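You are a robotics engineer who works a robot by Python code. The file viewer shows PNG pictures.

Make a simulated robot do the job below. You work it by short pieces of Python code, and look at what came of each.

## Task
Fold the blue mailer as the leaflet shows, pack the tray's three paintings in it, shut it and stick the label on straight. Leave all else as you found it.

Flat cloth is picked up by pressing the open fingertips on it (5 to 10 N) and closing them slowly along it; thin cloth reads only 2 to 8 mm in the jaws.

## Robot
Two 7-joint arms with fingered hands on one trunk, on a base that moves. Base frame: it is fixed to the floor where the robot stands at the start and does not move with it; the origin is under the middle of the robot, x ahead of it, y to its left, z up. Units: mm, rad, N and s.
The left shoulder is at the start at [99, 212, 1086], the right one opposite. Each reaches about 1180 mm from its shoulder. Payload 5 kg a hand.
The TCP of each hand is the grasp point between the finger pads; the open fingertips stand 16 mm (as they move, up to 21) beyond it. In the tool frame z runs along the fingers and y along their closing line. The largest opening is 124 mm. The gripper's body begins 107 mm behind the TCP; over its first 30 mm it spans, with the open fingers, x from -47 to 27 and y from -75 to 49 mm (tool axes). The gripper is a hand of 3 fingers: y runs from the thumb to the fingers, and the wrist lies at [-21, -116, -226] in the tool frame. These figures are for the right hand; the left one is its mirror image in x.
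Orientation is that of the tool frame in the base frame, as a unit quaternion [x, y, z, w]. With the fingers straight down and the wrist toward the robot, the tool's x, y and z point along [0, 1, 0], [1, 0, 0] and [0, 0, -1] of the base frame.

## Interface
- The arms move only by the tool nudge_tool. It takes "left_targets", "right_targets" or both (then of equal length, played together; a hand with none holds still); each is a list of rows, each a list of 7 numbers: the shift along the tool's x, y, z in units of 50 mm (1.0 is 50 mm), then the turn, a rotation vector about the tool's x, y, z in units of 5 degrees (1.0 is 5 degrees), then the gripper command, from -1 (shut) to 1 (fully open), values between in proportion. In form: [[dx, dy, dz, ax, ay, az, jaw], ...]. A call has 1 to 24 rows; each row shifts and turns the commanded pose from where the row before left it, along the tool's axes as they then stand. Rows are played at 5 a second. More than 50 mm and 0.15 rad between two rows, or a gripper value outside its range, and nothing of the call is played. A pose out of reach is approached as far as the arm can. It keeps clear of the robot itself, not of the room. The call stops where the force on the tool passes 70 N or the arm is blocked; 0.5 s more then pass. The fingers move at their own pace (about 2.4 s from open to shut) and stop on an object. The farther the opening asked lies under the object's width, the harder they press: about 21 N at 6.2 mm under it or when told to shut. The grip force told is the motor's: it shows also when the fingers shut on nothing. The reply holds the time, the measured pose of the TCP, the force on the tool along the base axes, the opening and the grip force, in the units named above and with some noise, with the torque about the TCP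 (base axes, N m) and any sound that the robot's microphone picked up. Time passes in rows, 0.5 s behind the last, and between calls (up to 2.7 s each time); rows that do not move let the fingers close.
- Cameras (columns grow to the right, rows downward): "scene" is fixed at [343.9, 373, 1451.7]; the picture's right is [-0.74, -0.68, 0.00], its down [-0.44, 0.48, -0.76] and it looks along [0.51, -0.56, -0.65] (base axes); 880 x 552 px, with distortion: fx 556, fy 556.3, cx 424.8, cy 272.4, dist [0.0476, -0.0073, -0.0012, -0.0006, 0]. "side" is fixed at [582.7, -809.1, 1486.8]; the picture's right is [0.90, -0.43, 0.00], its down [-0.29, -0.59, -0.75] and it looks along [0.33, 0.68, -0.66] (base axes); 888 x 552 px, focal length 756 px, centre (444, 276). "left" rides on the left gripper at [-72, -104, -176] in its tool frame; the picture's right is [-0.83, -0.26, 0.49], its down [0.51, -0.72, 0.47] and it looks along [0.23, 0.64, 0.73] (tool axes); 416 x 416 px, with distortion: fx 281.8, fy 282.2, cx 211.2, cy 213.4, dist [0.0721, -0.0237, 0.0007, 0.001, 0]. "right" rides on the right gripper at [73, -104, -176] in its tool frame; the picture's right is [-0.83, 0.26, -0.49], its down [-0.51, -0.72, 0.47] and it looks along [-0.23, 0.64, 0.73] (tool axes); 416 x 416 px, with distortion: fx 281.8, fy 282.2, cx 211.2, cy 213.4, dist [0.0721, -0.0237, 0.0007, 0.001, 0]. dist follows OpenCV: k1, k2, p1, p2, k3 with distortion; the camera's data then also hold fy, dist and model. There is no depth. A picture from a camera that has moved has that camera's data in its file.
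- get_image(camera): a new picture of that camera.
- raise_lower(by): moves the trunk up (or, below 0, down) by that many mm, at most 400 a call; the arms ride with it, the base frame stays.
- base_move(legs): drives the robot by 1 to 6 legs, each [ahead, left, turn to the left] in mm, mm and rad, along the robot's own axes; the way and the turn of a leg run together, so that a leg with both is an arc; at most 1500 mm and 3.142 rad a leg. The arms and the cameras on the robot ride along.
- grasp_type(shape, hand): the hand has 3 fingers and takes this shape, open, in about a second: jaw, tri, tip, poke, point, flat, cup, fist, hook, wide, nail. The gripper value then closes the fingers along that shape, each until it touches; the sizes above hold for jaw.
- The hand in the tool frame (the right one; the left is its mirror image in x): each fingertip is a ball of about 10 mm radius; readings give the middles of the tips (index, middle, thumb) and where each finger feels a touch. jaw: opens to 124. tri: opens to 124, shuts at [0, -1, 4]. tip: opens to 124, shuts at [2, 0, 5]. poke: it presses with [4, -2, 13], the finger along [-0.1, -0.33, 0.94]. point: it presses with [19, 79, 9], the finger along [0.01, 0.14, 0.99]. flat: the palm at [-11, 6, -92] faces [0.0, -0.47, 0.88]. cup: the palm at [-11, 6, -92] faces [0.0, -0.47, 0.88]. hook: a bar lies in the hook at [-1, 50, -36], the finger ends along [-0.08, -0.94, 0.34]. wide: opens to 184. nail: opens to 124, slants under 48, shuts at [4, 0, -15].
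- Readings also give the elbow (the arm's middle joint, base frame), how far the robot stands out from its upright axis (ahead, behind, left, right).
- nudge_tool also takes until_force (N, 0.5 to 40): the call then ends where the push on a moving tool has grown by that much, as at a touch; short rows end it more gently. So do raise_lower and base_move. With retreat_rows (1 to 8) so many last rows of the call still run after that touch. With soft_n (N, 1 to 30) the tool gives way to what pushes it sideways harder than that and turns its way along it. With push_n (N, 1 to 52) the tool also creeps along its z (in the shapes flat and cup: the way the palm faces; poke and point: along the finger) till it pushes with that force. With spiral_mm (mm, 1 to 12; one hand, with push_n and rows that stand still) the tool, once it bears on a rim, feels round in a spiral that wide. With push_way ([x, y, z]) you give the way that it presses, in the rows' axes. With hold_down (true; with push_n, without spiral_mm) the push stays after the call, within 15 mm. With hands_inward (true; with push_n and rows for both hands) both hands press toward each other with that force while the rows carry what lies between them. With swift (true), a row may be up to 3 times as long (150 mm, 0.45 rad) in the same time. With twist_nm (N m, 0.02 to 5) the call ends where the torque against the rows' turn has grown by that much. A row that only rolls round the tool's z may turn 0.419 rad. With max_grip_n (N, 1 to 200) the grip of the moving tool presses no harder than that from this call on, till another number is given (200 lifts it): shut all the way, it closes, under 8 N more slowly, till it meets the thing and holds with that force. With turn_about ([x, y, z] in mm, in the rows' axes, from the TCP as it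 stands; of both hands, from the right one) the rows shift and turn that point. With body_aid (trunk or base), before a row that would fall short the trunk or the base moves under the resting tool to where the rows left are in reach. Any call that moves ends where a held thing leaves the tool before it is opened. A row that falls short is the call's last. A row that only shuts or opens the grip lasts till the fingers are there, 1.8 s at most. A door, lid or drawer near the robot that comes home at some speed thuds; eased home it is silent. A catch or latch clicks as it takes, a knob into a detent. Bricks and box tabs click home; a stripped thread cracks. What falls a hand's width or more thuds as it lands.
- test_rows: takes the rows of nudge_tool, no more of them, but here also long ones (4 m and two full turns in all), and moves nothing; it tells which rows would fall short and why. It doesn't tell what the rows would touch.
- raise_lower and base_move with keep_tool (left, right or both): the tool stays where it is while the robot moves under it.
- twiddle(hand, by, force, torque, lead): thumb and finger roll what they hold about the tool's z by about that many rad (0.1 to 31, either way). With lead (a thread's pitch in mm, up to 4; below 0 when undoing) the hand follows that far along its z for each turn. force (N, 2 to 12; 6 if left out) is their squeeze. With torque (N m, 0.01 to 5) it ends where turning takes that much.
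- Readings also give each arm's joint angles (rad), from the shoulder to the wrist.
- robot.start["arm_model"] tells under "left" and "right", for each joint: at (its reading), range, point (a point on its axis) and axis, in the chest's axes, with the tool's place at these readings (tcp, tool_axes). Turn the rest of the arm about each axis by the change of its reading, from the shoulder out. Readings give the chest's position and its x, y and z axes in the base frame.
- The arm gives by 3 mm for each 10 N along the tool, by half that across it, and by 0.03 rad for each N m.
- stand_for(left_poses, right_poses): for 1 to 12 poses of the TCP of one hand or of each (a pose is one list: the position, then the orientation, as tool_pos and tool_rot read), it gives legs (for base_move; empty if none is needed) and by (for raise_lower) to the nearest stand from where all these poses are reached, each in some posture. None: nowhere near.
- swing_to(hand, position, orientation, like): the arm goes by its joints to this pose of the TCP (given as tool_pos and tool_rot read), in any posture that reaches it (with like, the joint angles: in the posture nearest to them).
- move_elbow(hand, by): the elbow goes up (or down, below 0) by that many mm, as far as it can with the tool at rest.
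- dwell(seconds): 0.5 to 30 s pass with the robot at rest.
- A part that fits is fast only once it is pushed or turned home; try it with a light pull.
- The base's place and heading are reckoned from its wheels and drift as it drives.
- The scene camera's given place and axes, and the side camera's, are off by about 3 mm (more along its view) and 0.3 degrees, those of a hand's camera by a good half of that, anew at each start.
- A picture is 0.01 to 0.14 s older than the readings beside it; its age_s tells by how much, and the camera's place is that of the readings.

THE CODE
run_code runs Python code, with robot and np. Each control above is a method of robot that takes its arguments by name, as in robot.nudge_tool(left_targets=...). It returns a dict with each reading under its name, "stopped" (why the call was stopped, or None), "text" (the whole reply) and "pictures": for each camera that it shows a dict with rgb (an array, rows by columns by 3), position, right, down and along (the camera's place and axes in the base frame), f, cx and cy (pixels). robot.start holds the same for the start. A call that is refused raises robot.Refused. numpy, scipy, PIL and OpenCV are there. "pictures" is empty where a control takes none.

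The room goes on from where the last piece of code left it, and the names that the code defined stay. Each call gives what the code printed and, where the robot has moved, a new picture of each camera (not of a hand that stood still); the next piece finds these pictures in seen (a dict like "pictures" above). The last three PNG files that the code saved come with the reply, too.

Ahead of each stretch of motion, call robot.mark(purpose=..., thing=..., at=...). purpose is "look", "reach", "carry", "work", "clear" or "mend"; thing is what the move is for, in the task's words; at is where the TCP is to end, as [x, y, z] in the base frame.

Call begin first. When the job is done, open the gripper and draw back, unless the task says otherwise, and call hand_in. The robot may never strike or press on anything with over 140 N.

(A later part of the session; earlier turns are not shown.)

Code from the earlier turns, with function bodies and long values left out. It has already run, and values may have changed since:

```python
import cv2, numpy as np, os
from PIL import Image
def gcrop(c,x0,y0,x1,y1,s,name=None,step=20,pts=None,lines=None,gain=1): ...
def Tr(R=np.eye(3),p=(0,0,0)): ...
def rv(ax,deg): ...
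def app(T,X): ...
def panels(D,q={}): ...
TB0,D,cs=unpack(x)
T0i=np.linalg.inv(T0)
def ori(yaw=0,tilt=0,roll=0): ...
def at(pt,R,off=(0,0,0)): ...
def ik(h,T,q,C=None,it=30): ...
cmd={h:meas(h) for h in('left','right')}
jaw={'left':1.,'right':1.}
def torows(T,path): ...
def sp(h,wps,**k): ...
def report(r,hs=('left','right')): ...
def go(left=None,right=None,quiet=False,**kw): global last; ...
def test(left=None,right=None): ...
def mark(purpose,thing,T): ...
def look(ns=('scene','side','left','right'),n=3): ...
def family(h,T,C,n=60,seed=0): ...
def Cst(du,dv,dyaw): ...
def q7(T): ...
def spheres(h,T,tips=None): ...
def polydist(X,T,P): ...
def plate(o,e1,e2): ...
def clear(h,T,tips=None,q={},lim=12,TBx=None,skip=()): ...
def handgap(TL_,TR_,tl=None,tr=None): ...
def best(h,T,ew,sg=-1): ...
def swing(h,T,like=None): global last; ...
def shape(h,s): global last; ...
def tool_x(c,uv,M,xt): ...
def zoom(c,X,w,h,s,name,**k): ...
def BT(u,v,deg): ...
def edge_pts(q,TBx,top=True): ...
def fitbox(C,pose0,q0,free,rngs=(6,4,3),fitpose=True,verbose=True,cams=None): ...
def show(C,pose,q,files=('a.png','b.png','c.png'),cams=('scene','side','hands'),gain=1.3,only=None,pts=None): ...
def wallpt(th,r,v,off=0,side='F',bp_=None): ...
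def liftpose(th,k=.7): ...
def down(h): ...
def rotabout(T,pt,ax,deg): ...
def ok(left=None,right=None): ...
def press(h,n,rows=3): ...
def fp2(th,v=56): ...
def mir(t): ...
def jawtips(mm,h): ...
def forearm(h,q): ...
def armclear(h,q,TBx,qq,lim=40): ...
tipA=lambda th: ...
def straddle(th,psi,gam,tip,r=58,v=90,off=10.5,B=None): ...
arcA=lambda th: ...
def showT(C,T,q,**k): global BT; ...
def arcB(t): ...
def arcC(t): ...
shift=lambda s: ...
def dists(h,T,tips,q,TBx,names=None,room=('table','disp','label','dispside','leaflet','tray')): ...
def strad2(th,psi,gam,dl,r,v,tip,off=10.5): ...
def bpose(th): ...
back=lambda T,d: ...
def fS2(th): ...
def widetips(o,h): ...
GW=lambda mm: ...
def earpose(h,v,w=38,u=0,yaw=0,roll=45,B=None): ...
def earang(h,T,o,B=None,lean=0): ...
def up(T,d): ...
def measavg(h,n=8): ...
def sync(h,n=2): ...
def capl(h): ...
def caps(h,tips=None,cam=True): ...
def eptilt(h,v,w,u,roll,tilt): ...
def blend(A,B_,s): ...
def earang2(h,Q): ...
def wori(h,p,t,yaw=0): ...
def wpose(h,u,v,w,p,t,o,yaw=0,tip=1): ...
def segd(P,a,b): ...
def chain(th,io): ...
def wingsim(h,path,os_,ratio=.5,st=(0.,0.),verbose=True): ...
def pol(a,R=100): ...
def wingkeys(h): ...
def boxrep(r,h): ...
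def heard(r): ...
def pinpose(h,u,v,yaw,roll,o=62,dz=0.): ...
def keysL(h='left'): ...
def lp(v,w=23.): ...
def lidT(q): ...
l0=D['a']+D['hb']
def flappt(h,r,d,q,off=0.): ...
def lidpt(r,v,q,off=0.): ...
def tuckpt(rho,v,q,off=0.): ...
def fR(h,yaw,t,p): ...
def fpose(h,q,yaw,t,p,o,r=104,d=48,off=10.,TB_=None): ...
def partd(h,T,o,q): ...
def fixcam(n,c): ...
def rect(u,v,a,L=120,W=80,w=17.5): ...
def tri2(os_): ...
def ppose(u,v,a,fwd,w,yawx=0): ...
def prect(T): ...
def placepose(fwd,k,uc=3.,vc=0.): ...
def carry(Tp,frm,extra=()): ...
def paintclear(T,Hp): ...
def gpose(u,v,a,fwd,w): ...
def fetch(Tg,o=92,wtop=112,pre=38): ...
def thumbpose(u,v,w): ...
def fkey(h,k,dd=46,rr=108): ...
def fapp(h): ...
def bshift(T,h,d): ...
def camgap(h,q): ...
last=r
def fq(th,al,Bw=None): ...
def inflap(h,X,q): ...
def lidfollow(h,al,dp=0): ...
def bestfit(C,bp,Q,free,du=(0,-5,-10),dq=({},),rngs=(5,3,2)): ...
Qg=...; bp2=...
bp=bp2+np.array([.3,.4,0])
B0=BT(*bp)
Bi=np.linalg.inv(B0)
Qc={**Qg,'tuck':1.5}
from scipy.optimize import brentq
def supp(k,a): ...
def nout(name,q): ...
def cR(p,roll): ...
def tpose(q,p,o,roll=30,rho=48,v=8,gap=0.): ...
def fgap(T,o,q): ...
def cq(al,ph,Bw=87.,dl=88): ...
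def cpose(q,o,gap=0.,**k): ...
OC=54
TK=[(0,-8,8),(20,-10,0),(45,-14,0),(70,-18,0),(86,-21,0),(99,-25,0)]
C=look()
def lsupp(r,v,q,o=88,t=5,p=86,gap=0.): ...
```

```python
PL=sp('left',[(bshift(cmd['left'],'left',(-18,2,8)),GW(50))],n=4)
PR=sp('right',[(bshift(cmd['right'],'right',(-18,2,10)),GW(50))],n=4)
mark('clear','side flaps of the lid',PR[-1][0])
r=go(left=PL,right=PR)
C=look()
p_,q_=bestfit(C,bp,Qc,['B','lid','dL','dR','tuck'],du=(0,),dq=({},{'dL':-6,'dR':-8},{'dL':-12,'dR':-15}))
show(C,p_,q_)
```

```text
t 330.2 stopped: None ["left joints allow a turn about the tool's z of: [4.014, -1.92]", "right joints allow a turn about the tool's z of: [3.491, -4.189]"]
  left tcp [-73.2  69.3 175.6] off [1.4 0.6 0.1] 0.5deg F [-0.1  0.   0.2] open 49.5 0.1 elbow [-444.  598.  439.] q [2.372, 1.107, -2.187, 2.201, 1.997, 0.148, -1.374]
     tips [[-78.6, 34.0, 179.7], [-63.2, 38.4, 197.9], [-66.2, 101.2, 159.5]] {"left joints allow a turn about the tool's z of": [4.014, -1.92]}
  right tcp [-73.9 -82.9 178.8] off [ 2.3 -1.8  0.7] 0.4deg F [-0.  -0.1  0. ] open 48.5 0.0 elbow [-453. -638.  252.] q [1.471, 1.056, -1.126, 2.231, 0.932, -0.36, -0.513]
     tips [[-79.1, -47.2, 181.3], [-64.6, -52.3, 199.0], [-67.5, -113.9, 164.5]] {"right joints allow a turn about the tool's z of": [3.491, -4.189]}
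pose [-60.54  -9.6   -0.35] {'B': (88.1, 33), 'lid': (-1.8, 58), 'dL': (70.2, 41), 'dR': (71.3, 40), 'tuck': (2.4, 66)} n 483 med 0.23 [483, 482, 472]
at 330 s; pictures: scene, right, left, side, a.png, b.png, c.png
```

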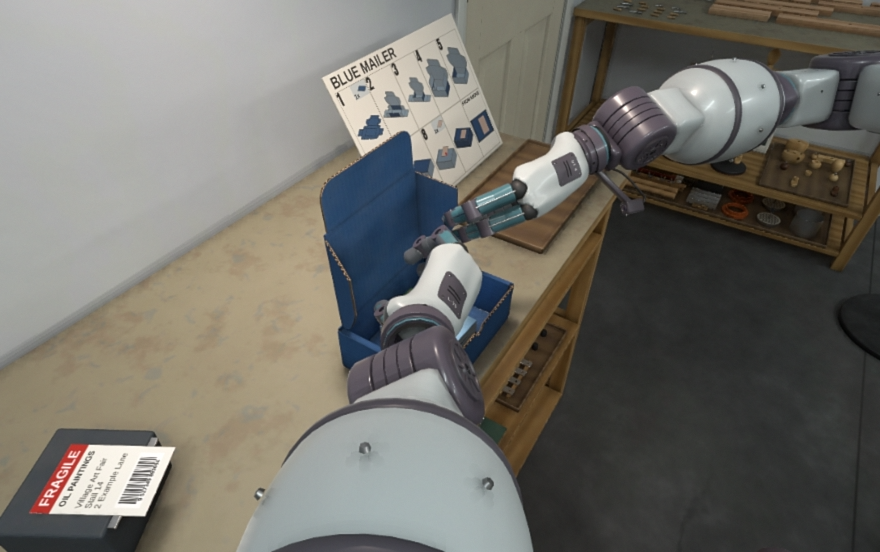

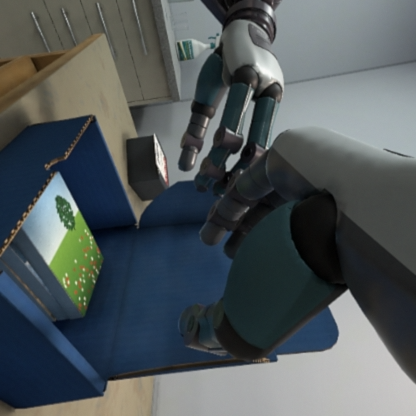

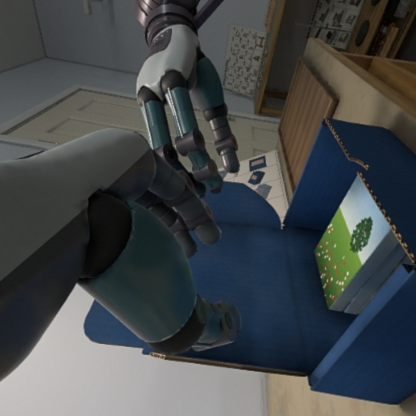

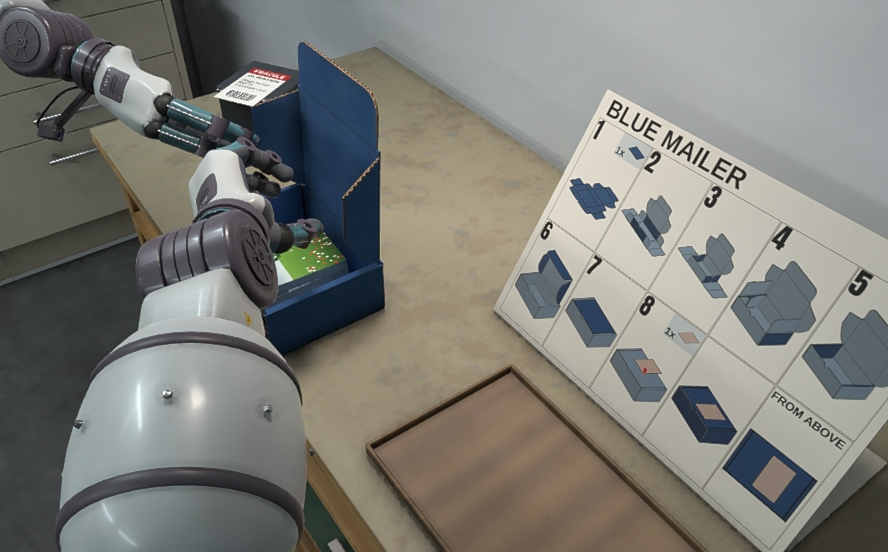

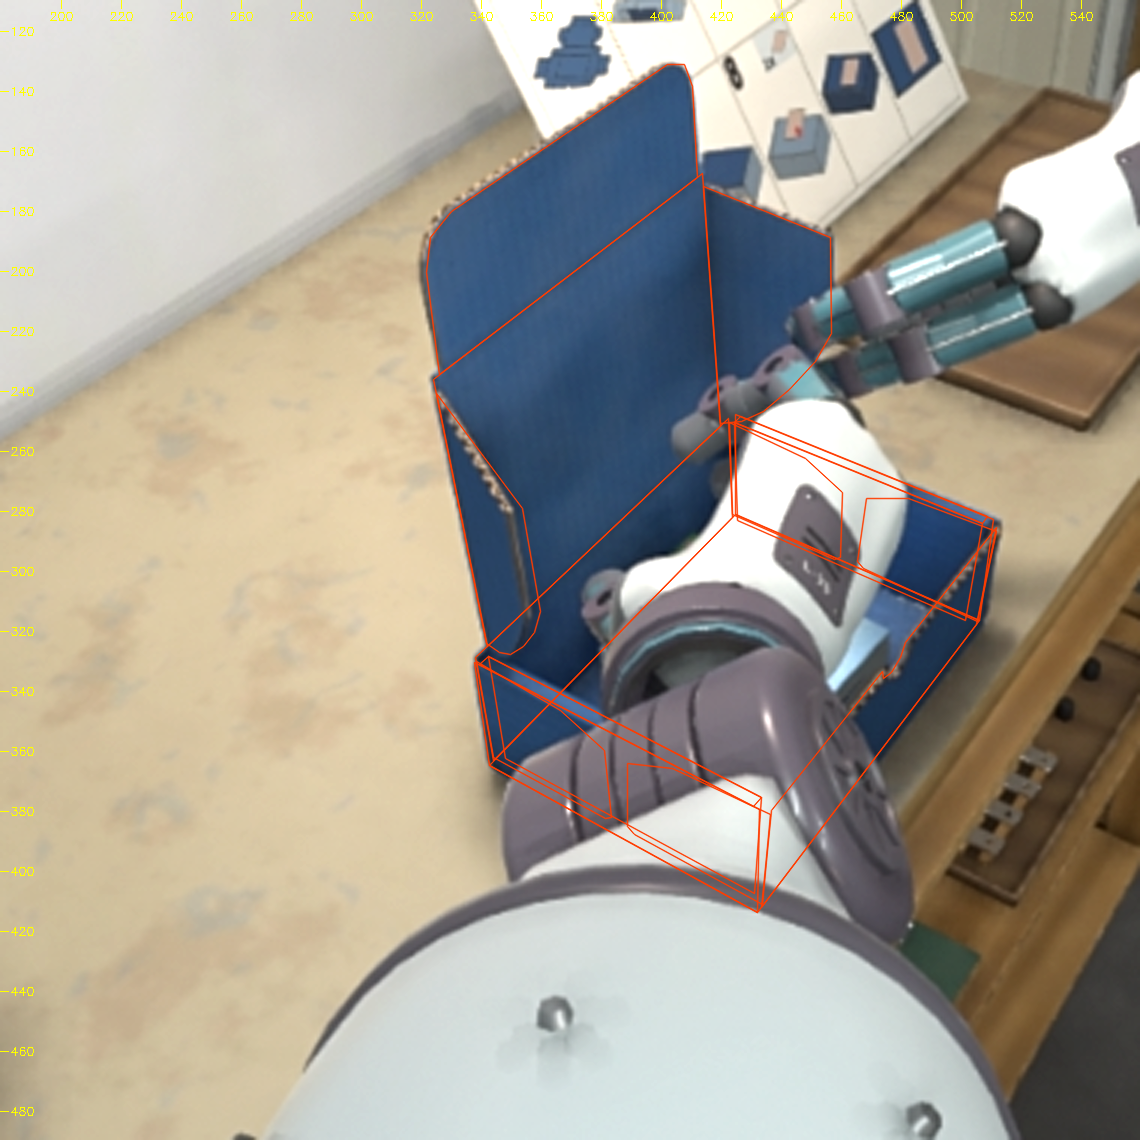

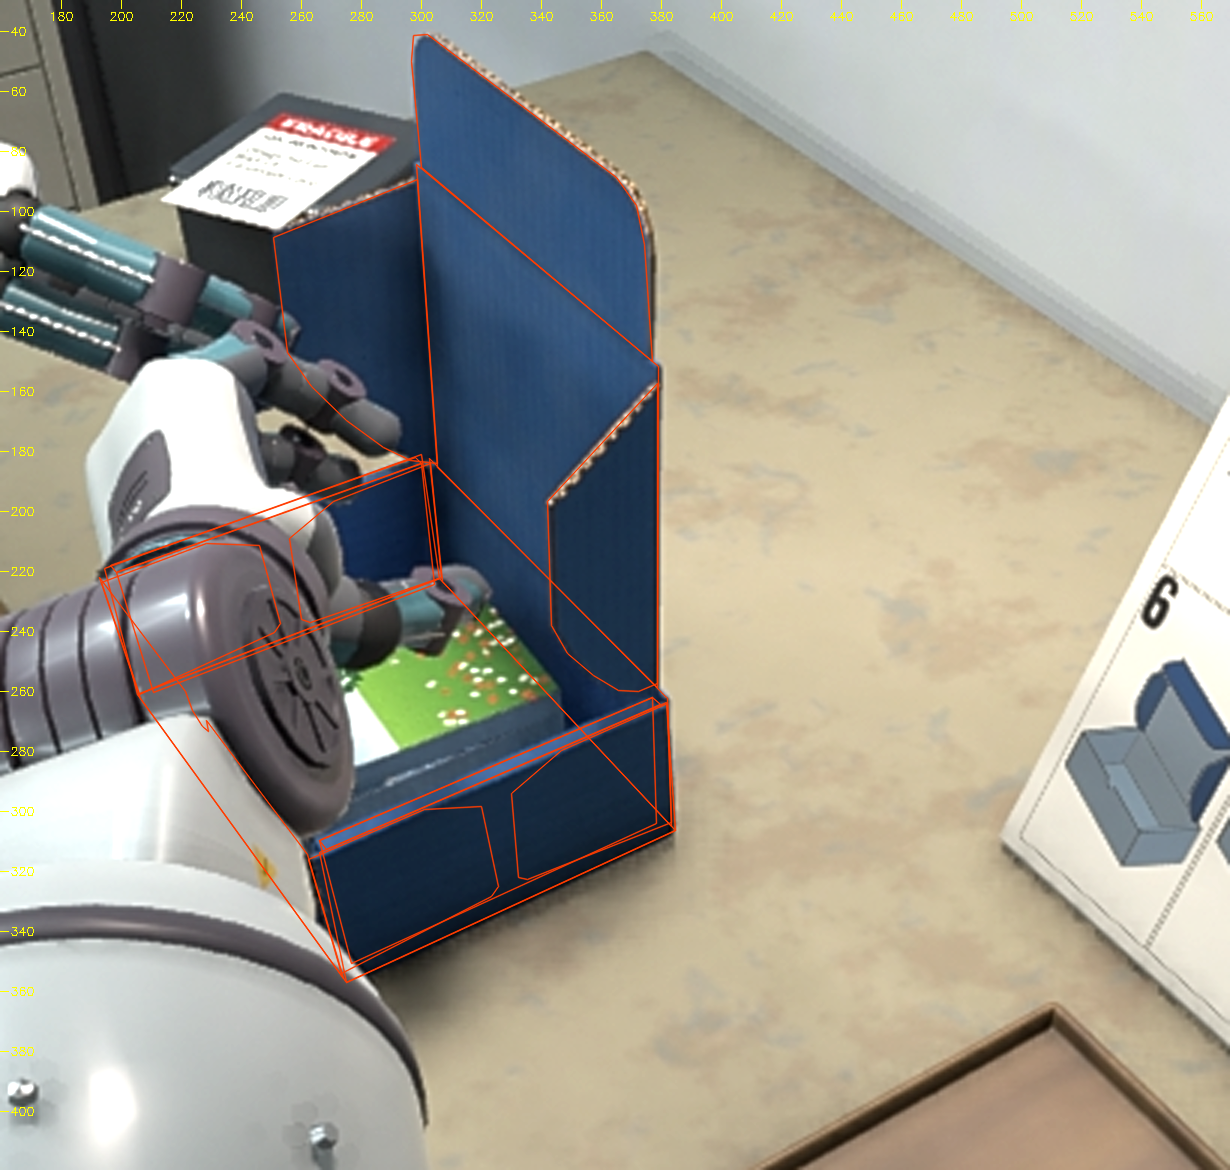

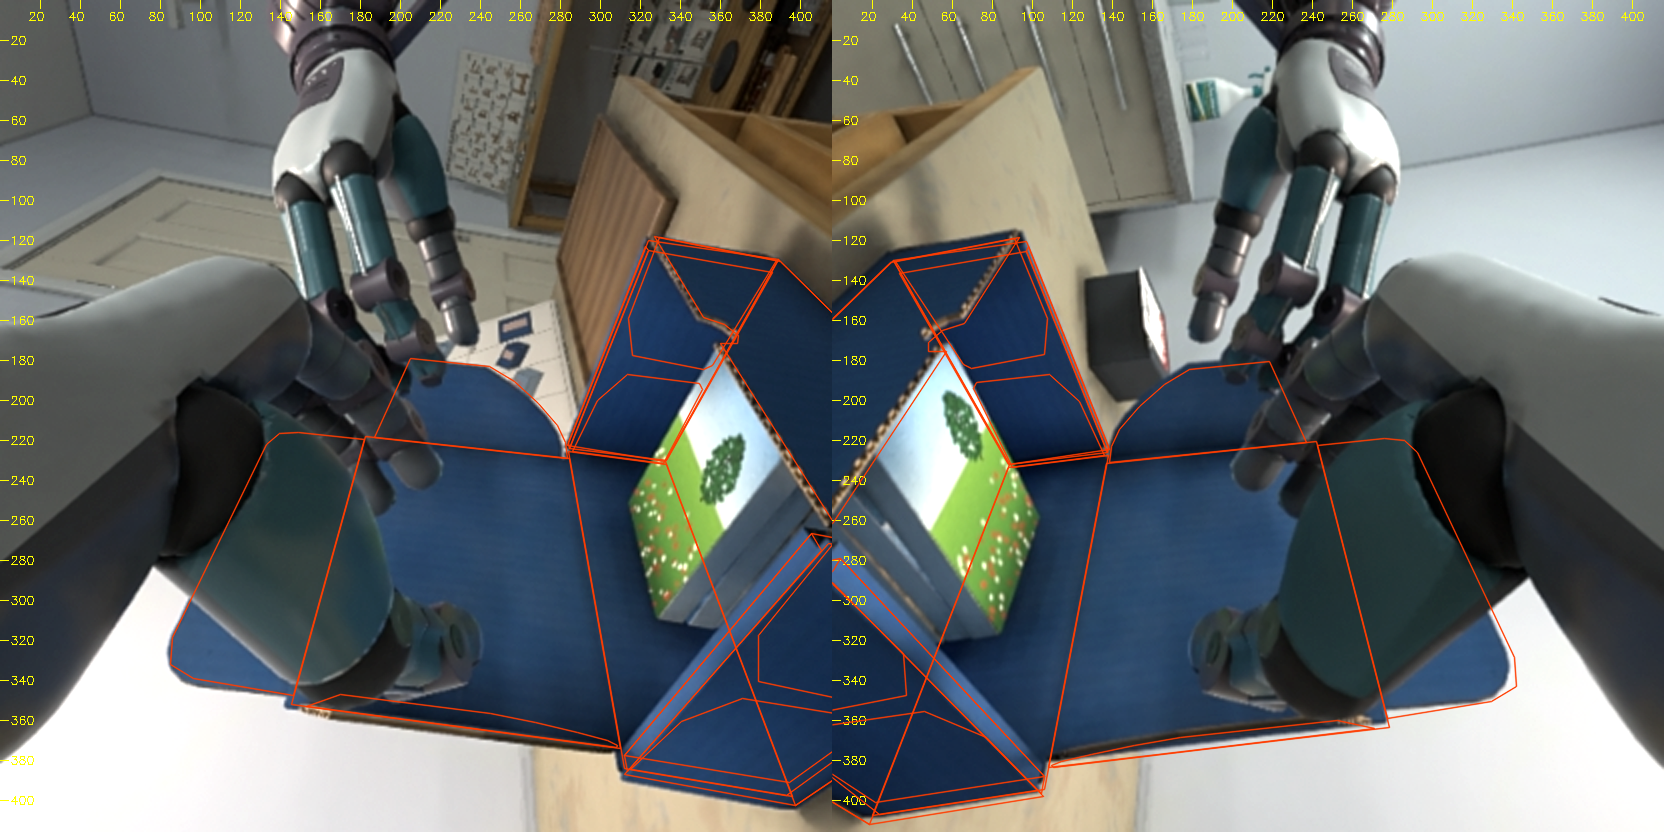

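```python
p_,q_=bestfit(C,p_,{**q_,'dL':65.5},['B','lid','dL','dR','tuck'],du=(0,),rngs=(2.5,2,1.5))
bp=p_;Qc=q_;B0=BT(*bp);Bi=np.linalg.inv(B0)
AL0=Qc['B']+Qc['lid']-90;print('alpha',AL0)
def cq(al,ph,Bw=87.5,dl=None):
    q={**Qc,'B':Bw,'lid':al+90-Bw,'tuck':ph}
    if dl is not None: q.update(dL=dl,dR=dl)
    return q
for o,v,t,p in[(44,8,-3,86),(44,8,0,86),(30,8,-3,86),(44,4,-6,84)]:
    for r,ph in((137,1.5),(137,60),(130,80),(117,97)):
        q=cq(-3,ph);T=lsupp(r,v,q,o,t,p)
        print(o,v,t,p,r,ph,{k:round(x,1) for k,x in partd('left',T,o,q).items()},[app(Bi@T,x).round().tolist() for x in widetips(o,'left')])
for ph,p in[(2,-8),(20,-10),(45,-14),(70,-18),(86,-20),(97,-22)]:
    q=cq(-2.5,ph);T=tpose(q,p,56,30,50,6,0);print(ph,p,fgap(T,56,q),{k:round(x,1) for k,x in partd('right',T,56,q).items()},(Bi@T)[:3,3].round())
```

```text
pose [-60.45  -9.6   -0.47] {'B': (88.0, 24), 'lid': (-1.6, 57), 'dL': (64.2, 32), 'dR': (71.1, 36), 'tuck': (2.6, 59)} n 387 med 0.16 [387]
alpha -3.6808485165747413
44 8 -3 86 137 1.5 {'f_lid': 0.5, 'mtip': 0.5, 'f_flap': 78.4, 'f_tuck': 6.1, 't_flap': 17.4, 't_lid': 4.6, 'body': 88.2, 'walls': 63.2} [[73.0, 8.0, 183.0], [75.0, 8.0, 208.0], [69.0, 72.0, 193.0]]
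44 8 -3 86 137 60 {'f_lid': 0.5, 'mtip': 0.5, 'f_flap': 78.4, 'f_tuck': 5.6, 't_flap': 17.4, 't_lid': 4.6, 'body': 47.8, 'walls': 63.2} [[73.0, 8.0, 183.0], [75.0, 8.0, 208.0], [69.0, 72.0, 193.0]]
44 8 -3 86 130 80 {'f_lid': 0.5, 'mtip': 0.5, 'f_flap': 78.4, 'f_tuck': 10.1, 't_flap': 17.4, 't_lid': 4.6, 'body': 33.4, 'walls': 58.7} [[72.0, 8.0, 176.0], [75.0, 8.0, 201.0], [68.0, 72.0, 186.0]]
44 8 -3 86 117 97 {'f_lid': 0.5, 'mtip': 0.5, 'f_flap': 78.4, 'f_tuck': 11.0, 't_flap': 17.4, 't_lid': 4.6, 'body': 30.1, 'walls': 51.4} [[72.0, 8.0, 163.0], [74.0, 8.0, 188.0], [68.0, 72.0, 173.0]]
44 8 0 86 137 1.5 {'f_lid': 0.6, 'mtip': 0.6, 'f_flap': 78.4, 'f_tuck': 6.2, 't_flap': 15.8, 't_lid': 1.4, 'body': 82.0, 'walls': 63.3} [[73.0, 8.0, 183.0], [75.0, 8.0, 208.0], [72.0, 72.0, 192.0]]
44 8 0 86 137 60 {'f_lid': 0.6, 'mtip': 0.6, 'f_flap': 78.4, 'f_tuck': 5.7, 't_flap': 15.8, 't_lid': 1.4, 'body': 48.0, 'walls': 63.3} [[73.0, 8.0, 183.0], [75.0, 8.0, 208.0], [72.0, 72.0, 192.0]]
44 8 0 86 130 80 {'f_lid': 0.6, 'mtip': 0.6, 'f_flap': 78.4, 'f_tuck': 10.2, 't_flap': 15.8, 't_lid': 1.4, 'body': 33.7, 'walls': 59.0} [[72.0, 8.0, 176.0], [75.0, 8.0, 201.0], [71.0, 72.0, 185.0]]
44 8 0 86 117 97 {'f_lid': 0.6, 'mtip': 0.6, 'f_flap': 78.4, 'f_tuck': 11.1, 't_flap': 15.8, 't_lid': 1.4, 'body': 30.4, 'walls': 52.0} [[72.0, 8.0, 163.0], [74.0, 8.0, 188.0], [71.0, 72.0, 172.0]]
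30 8 -3 86 137 1.5 {'f_lid': 0.5, 'mtip': 0.5, 'f_flap': 78.4, 'f_tuck': 6.1, 't_flap': 29.7, 't_lid': 3.9, 'body': 89.4, 'walls': 60.3} [[73.0, 8.0, 183.0], [75.0, 8.0, 208.0], [69.0, 58.0, 193.0]]
30 8 -3 86 137 60 {'f_lid': 0.5, 'mtip': 0.5, 'f_flap': 78.4, 'f_tuck': 5.6, 't_flap': 29.7, 't_lid': 3.9, 'body': 47.5, 'walls': 60.3} [[73.0, 8.0, 183.0], [75.0, 8.0, 208.0], [69.0, 58.0, 193.0]]
30 8 -3 86 130 80 {'f_lid': 0.5, 'mtip': 0.5, 'f_flap': 78.4, 'f_tuck': 10.1, 't_flap': 29.7, 't_lid': 3.9, 'body': 33.1, 'walls': 55.6} [[72.0, 8.0, 176.0], [75.0, 8.0, 201.0], [69.0, 58.0, 186.0]]
30 8 -3 86 117 97 {'f_lid': 0.5, 'mtip': 0.5, 'f_flap': 78.4, 'f_tuck': 11.0, 't_flap': 29.7, 't_lid': 3.9, 'body': 29.8, 'walls': 47.9} [[72.0, 8.0, 163.0], [74.0, 8.0, 188.0], [68.0, 58.0, 173.0]]
44 4 -6 84 137 1.5 {'f_lid': 0.5, 'mtip': 0.5, 'f_flap': 82.3, 'f_tuck': 6.1, 't_flap': 23.0, 't_lid': 8.5, 'body': 90.2, 'walls': 69.7} [[72.0, 4.0, 183.0], [75.0, 4.0, 208.0], [65.0, 67.0, 193.0]]
44 4 -6 84 137 60 {'f_lid': 0.5, 'mtip': 0.5, 'f_flap': 82.3, 'f_tuck': 5.6, 't_flap': 23.0, 't_lid': 8.5, 'body': 45.3, 'walls': 69.7} [[72.0, 4.0, 183.0], [75.0, 4.0, 208.0], [65.0, 67.0, 193.0]]
44 4 -6 84 130 80 {'f_lid': 0.5, 'mtip': 0.5, 'f_flap': 82.3, 'f_tuck': 10.2, 't_flap': 23.0, 't_lid': 8.5, 'body': 31.3, 'walls': 65.0} [[71.0, 4.0, 176.0], [75.0, 4.0, 201.0], [64.0, 67.0, 186.0]]
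44 4 -6 84 117 97 {'f_lid': 0.5, 'mtip': 0.5, 'f_flap': 82.3, 'f_tuck': 9.2, 't_flap': 23.0, 't_lid': 8.5, 'body': 28.3, 'walls': 57.0} [[71.0, 4.0, 163.0], [74.0, 4.0, 188.0], [64.0, 67.0, 173.0]]
2 -8 [(np.float64(74.7), 196), (np.float64(73.5), 183)] {'f_lid': 78.2, 'mtip': 78.2, 'f_flap': 117.7, 'f_tuck': 72.9, 't_flap': 105.2, 't_lid': -2.7, 'body': 73.4, 'walls': 208.8} [135.   5. 268.]
20 -10 [(np.float64(58.5), 194), (np.float64(56.9), 181)] {'f_lid': 62.0, 'mtip': 62.0, 'f_flap': 106.9, 'f_tuck': 61.7, 't_flap': 105.3, 't_lid': -2.7, 'body': 79.7, 'walls': 204.8} [119.   4. 267.]
45 -14 [(np.float64(39.8), 183), (np.float64(37.3), 170)] {'f_lid': 39.9, 'mtip': 39.9, 'f_flap': 93.9, 'f_tuck': 39.9, 't_flap': 104.6, 't_lid': 1.0, 'body': 92.3, 'walls': 190.2} [100.   5. 260.]
70 -18 [(np.float64(22.3), 163), (np.float64(18.8), 151)] {'f_lid': 17.2, 'mtip': 17.2, 'f_flap': 81.4, 'f_tuck': 17.2, 't_flap': 100.1, 't_lid': 1.6, 'body': 75.4, 'walls': 169.8} [ 83.   4. 244.]
86 -20 [(np.float64(14.7), 147), (np.float64(10.8), 134)] {'f_lid': 9.1, 'mtip': 9.1, 'f_flap': 75.2, 'f_tuck': 13.2, 't_flap': 95.5, 't_lid': 0.3, 'body': 57.9, 'walls': 154.8} [ 75.   5. 229.]
97 -22 [(np.float64(11.9), 133), (np.float64(7.6), 121)] {'f_lid': 5.9, 'mtip': 5.9, 'f_flap': 70.9, 'f_tuck': 16.1, 't_flap': 86.7, 't_lid': -1.5, 'body': 45.7, 'walls': 143.5} [ 72.   4. 216.]
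at 330 s; pictures: none, as the robot has not moved
```

```python
def oof(j): return (j+1)*92
def check(h,path,qs,TBx=None,lim=14,every=1,skip=(),arm=True):
    q=np.array(last[h+'_joint angles'])
    for i,(T,j) in enumerate(path):
        qq=qs[i] if isinstance(qs,list) else qs
        q,e,pts=ik(h,T,q)
        if i%every==0 or i==len(path)-1:
            print(h[0],i,(Bi@T)[:3,3].round(),'o%d'%oof(j),clear(h,T,widetips(oof(j),h),qq,lim,B0 if TBx is None else TBx,skip),'cam',camgap(h,q),armclear(h,q,B0,qq),'e%.2f'%e if e>.01 else '',q.round(1) if arm else '')
    return q
OT=56
SL0=lsupp(137,5,cq(AL0,2.6),44,-5,85,gap=.5)
TR0=tpose(cq(AL0,2.6),-8,OT,30,50,5,7)
A=cmd['right'];
def bp_(T,pos): return B0@Tr((Bi@T)[:3,:3],pos)
W1=bp_(blend(A,TR0,.22),(-32,-88,228));W2=bp_(blend(A,TR0,.58),(-2,-82,305));W3=bp_(blend(A,TR0,.9),(88,-35,330));W4=bp_(TR0,(141,0,305))
PR=sp('right',[(W1,None),(W2,GW(OT)),(W3,None),(W4,None),(TR0,None)],step=36,dang=7.8)
L1=bp_(blend(cmd['left'],SL0,.6),(5,58,190));L2=bp_(SL0,(Bi@SL0)[:3,3]+[-20,2,0])
PL=sp('left',[(L1,GW(44)),(L2,None),(SL0,None)],n=len(PR)-5)
PL=[(cmd['left'],jaw['left'])]*3+PL+[PL[-1]]*2
print(len(PR),len(PL))
qr=check('right',PR,Qc);ql=check('left',PL,Qc,every=2)
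print([handgap(a[0],b[0],widetips(oof(a[1]),'left'),widetips(oof(b[1]),'right'))[2] for a,b in zip(PL,PR)])
print(ok(PL,PR))
```

```text
18 18
r 0 [-19. -75. 185.] o50 {} cam 45.3 {}  [ 1.4  1.1 -1.1  2.3  0.9 -0.4 -0.4]
r 1 [-26. -82. 200.] o50 {} cam 45.3 {}  [ 1.4  1.1 -1.   2.3  0.9 -0.5 -0.2]
r 2 [-31. -87. 216.] o50 {} cam 45.3 {}  [ 1.4  1.  -0.9  2.3  0.9 -0.6 -0.1]
r 3 [-32. -88. 231.] o50 {} cam 45.3 {}  [ 1.4  1.  -0.9  2.3  0.9 -0.7  0. ]
r 4 [-30. -88. 247.] o51 {} cam 45.3 {}  [ 1.4  1.  -0.8  2.3  0.9 -0.8  0.2]
r 5 [-26. -87. 263.] o52 {} cam 45.3 {}  [ 1.5  0.9 -0.8  2.3  0.9 -0.9  0.3]
r 6 [-20. -86. 279.] o53 {} cam 45.3 {}  [ 1.5  0.9 -0.8  2.3  0.9 -1.   0.4]
r 7 [-12. -84. 292.] o54 {} cam 45.3 {}  [ 1.6  0.9 -0.8  2.2  1.  -1.1  0.5]
r 8 [ -4. -82. 303.] o55 {} cam 45.3 {}  [ 1.6  0.8 -0.8  2.2  1.  -1.2  0.6]
r 9 [  6. -79. 311.] o56 {} cam 45.3 {}  [ 1.6  0.8 -0.8  2.2  1.  -1.3  0.7]
r 10 [ 22. -72. 318.] o56 {} cam 45.3 {}  [ 1.7  0.7 -0.8  2.1  1.  -1.3  0.8]
r 11 [ 41. -62. 324.] o56 {} cam 45.3 {}  [ 1.7  0.7 -0.8  2.   1.1 -1.4  0.9]
r 12 [ 63. -49. 328.] o56 {} cam 45.3 {}  [ 1.7  0.6 -0.8  1.9  1.1 -1.4  1. ]
r 13 [ 86. -36. 330.] o56 {} cam 45.3 {}  [ 1.7  0.6 -0.8  1.8  1.1 -1.5  1. ]
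r 14 [117. -17. 323.] o56 {} cam 45.3 {}  [ 1.8  0.5 -0.8  1.7  1.1 -1.5  1.1]
r 15 [141.  -0. 305.] o56 {'tuck': ('t3', 12.7)} cam 45.3 {}  [ 1.8  0.5 -0.8  1.6  1.1 -1.5  1.1]
r 16 [145.   3. 282.] o56 {'tuck': ('t3', 4.0)} cam 45.3 {}  [ 1.7  0.5 -0.8  1.6  1.  -1.5  1.1]
r 17 [146.   4. 267.] o56 {'tuck': ('t2', 4.6)} cam 45.3 {}  [ 1.7  0.5 -0.8  1.6  1.  -1.4  1.1]
l 0 [-15.  78. 174.] o50 {} cam 44.3 {}  [ 2.4  1.1 -2.2  2.2  2.   0.2 -1.4]
l 2 [-15.  78. 174.] o50 {} cam 44.3 {}  [ 2.4  1.1 -2.2  2.2  2.   0.2 -1.4]
l 4 [-13.  74. 179.] o48 {} cam 44.3 {}  [ 2.6  1.  -2.4  2.2  2.2  0.3 -1.6]
l 6 [ -8.  68. 185.] o46 {} cam 44.3 {}  [ 2.6  0.9 -2.5  2.3  2.4  0.5 -1.8]
l 8 [  1.  61. 189.] o44 {} cam 44.3 {}  [ 2.6  0.9 -2.5  2.3  2.5  0.7 -2. ]
l 10 [ 13.  52. 191.] o44 {} cam 44.3 {}  [ 2.6  0.8 -2.5  2.3  2.6  0.8 -2.2]
l 12 [ 34.  42. 193.] o44 {} cam 44.3 {}  [ 2.5  0.7 -2.5  2.3  2.6  1.  -2.2]
l 14 [ 60.  37. 193.] o44 {'lid': ('m3', 7.4), 'tuck': ('m3', 11.6)} cam 44.3 {}  [ 2.5  0.6 -2.5  2.2  2.6  1.  -2.3]
l 16 [ 67.  36. 193.] o44 {'lid': ('m3', 0.3), 'tuck': ('m3', 6.0)} cam 44.3 {}  [ 2.5  0.6 -2.5  2.2  2.6  1.  -2.3]
l 17 [ 67.  36. 193.] o44 {'lid': ('m3', 0.3), 'tuck': ('m3', 6.0)} cam 44.3 {}  [ 2.5  0.6 -2.5  2.2  2.6  1.  -2.3]
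[48, 57, 63, 66, 67, 71, 78, 87, 96, 94, 90, 88, 91, 96, 92, 81, 60, 47]
True
at 330 s; pictures: scene, side
```

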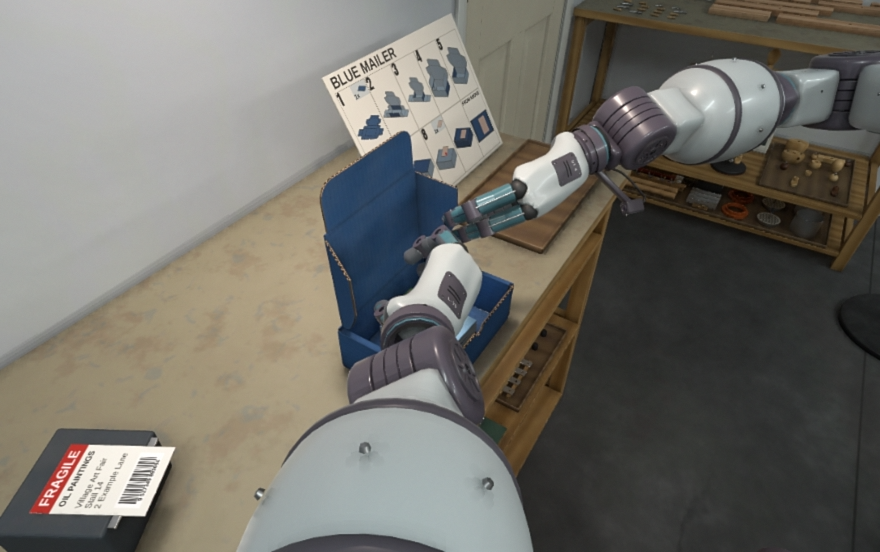

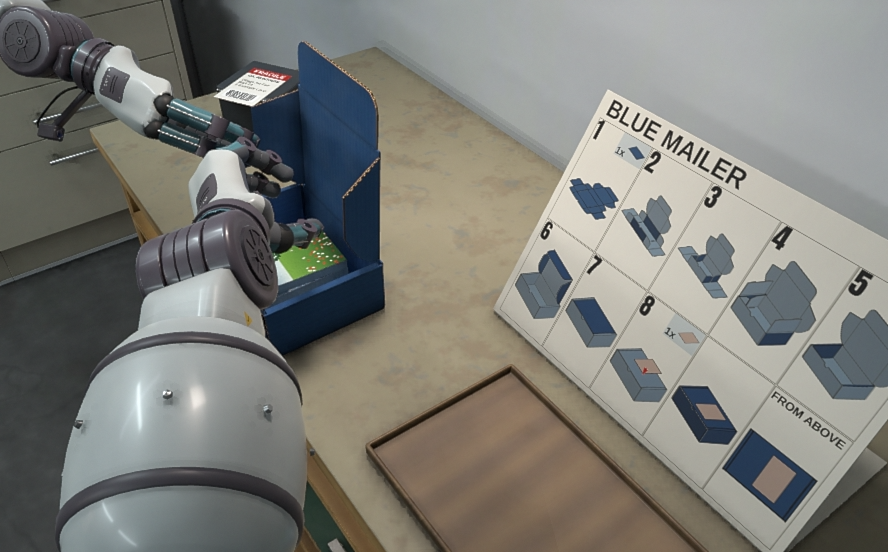

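```python
TR0=tpose(cq(AL0,2.6),-14,OT,30,50,5,11)
W1=bp_(blend(A,TR0,.22),(-32,-88,228));W2=bp_(blend(A,TR0,.56),(-2,-82,305));W3=bp_(blend(A,TR0,.87),(90,-35,328));W4=bp_(TR0,(Bi@TR0)[:3,3]+[-2,-3,36])
PR=sp('right',[(W1,None),(W2,GW(OT)),(W3,None),(W4,None),(TR0,None)],step=36,dang=7.8)
PL=sp('left',[(L1,GW(44)),(L2,None),(SL0,None)],n=len(PR)-4)
PL=[(cmd['left'],jaw['left'])]*2+PL+[PL[-1]]*2
qr=check('right',PR,Qc,every=2)
if ok(PL,PR):
    mark('reach','tuck flap of the lid',PR[-1][0])
    r=go(left=PL,right=PR)
    for h in('left','right'): boxrep(r,h)
    C=look()
    p_,q_=bestfit(C,bp,Qc,['B','lid','dL','dR','tuck'],du=(0,),rngs=(3,2,1.5))
    show(C,p_,q_)
```

```text
r 0 [-19. -75. 185.] o50 {} cam 45.3 {}  [ 1.4  1.1 -1.1  2.3  0.9 -0.4 -0.4]
r 2 [-31. -86. 214.] o50 {} cam 45.3 {}  [ 1.4  1.  -0.9  2.3  0.9 -0.6 -0.1]
r 4 [-30. -88. 245.] o51 {} cam 45.3 {}  [ 1.5  1.  -0.9  2.3  0.9 -0.8  0.2]
r 6 [-20. -86. 279.] o53 {} cam 45.3 {}  [ 1.5  0.9 -0.8  2.3  1.  -1.1  0.4]
r 8 [ -4. -82. 303.] o55 {} cam 45.3 {}  [ 1.6  0.8 -0.8  2.2  1.  -1.2  0.6]
r 10 [ 23. -71. 317.] o56 {} cam 45.3 {}  [ 1.7  0.7 -0.8  2.1  1.1 -1.4  0.8]
r 12 [ 66. -48. 327.] o56 {} cam 45.3 {}  [ 1.8  0.6 -0.8  1.9  1.1 -1.5  0.9]
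r 14 [122. -16. 320.] o56 {} cam 45.3 {}  [ 1.8  0.5 -0.8  1.6  1.1 -1.5  1. ]
r 16 [149.   3. 278.] o56 {'tuck': ('t3', 8.3)} cam 45.3 {}  [ 1.8  0.4 -0.9  1.5  1.1 -1.5  1.1]
r 17 [149.   4. 263.] o56 {'tuck': ('t3', 8.9)} cam 45.3 {}  [ 1.7  0.4 -0.9  1.5  1.1 -1.5  1.1]
t 334.3 stopped: None ["left joints allow a turn about the tool's z of: [0.349, -5.061]", "right joints allow a turn about the tool's z of: [2.094, -2.443]"]
  left tcp [  7.8  27.7 193.9] off [ 0.9  1.4 -0.1] 0.3deg F [-0.1 -0.3  1.5] open 44.0 0.0 elbow [-317.  480.  487.] q [2.431, 0.717, -2.351, 2.201, 2.634, 0.935, -2.403]
     tips [[14.3, -3.5, 185.0], [16.7, -3.7, 208.6], [9.6, 61.5, 193.6]] {"left joints allow a turn about the tool's z of": [0.349, -5.061]}
  right tcp [ 89.4  -9.7 263.2] off [ 0.7 -2.4 -1. ] 0.3deg F [-0.3 -0.   0.1] open 54.7 0.0 elbow [-249. -421.  264.] q [1.768, 0.447, -0.873, 1.534, 1.134, -1.478, 1.115]
     tips [[125.5, 1.2, 254.1], [122.6, -21.8, 242.2], [50.6, -8.2, 269.2]] {"right joints allow a turn about the tool's z of": [2.094, -2.443]}
334.3 left None open 44.0 0.0 F [-0.  -0.3  1.5] Tq [-0.   -0.01 -0.02] tcp [ 68.   37.9 192.9]
   tips [[74.7, 6.7, 184.0], [77.1, 6.6, 207.6], [69.5, 71.7, 192.6]] touch []
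334.3 right None open 54.7 0.0 F [-0.3 -0.   0.1] Tq [-0.01 -0.03  0.02] tcp [149.9   1.1 262.2]
   tips [[185.9, 12.4, 253.1], [183.1, -10.7, 241.2], [111.1, 2.3, 268.2]] touch []
pose [-62.   -9.7  -0.3] {'B': (86.5, 0), 'lid': (-0.6, 15), 'dL': (63.7, 51), 'dR': (69.1, 22), 'tuck': (1.5, 51)} n 224 med 0.12 [224]
at 334 s; pictures: scene, right, left, side, a.png, b.png, c.png
```

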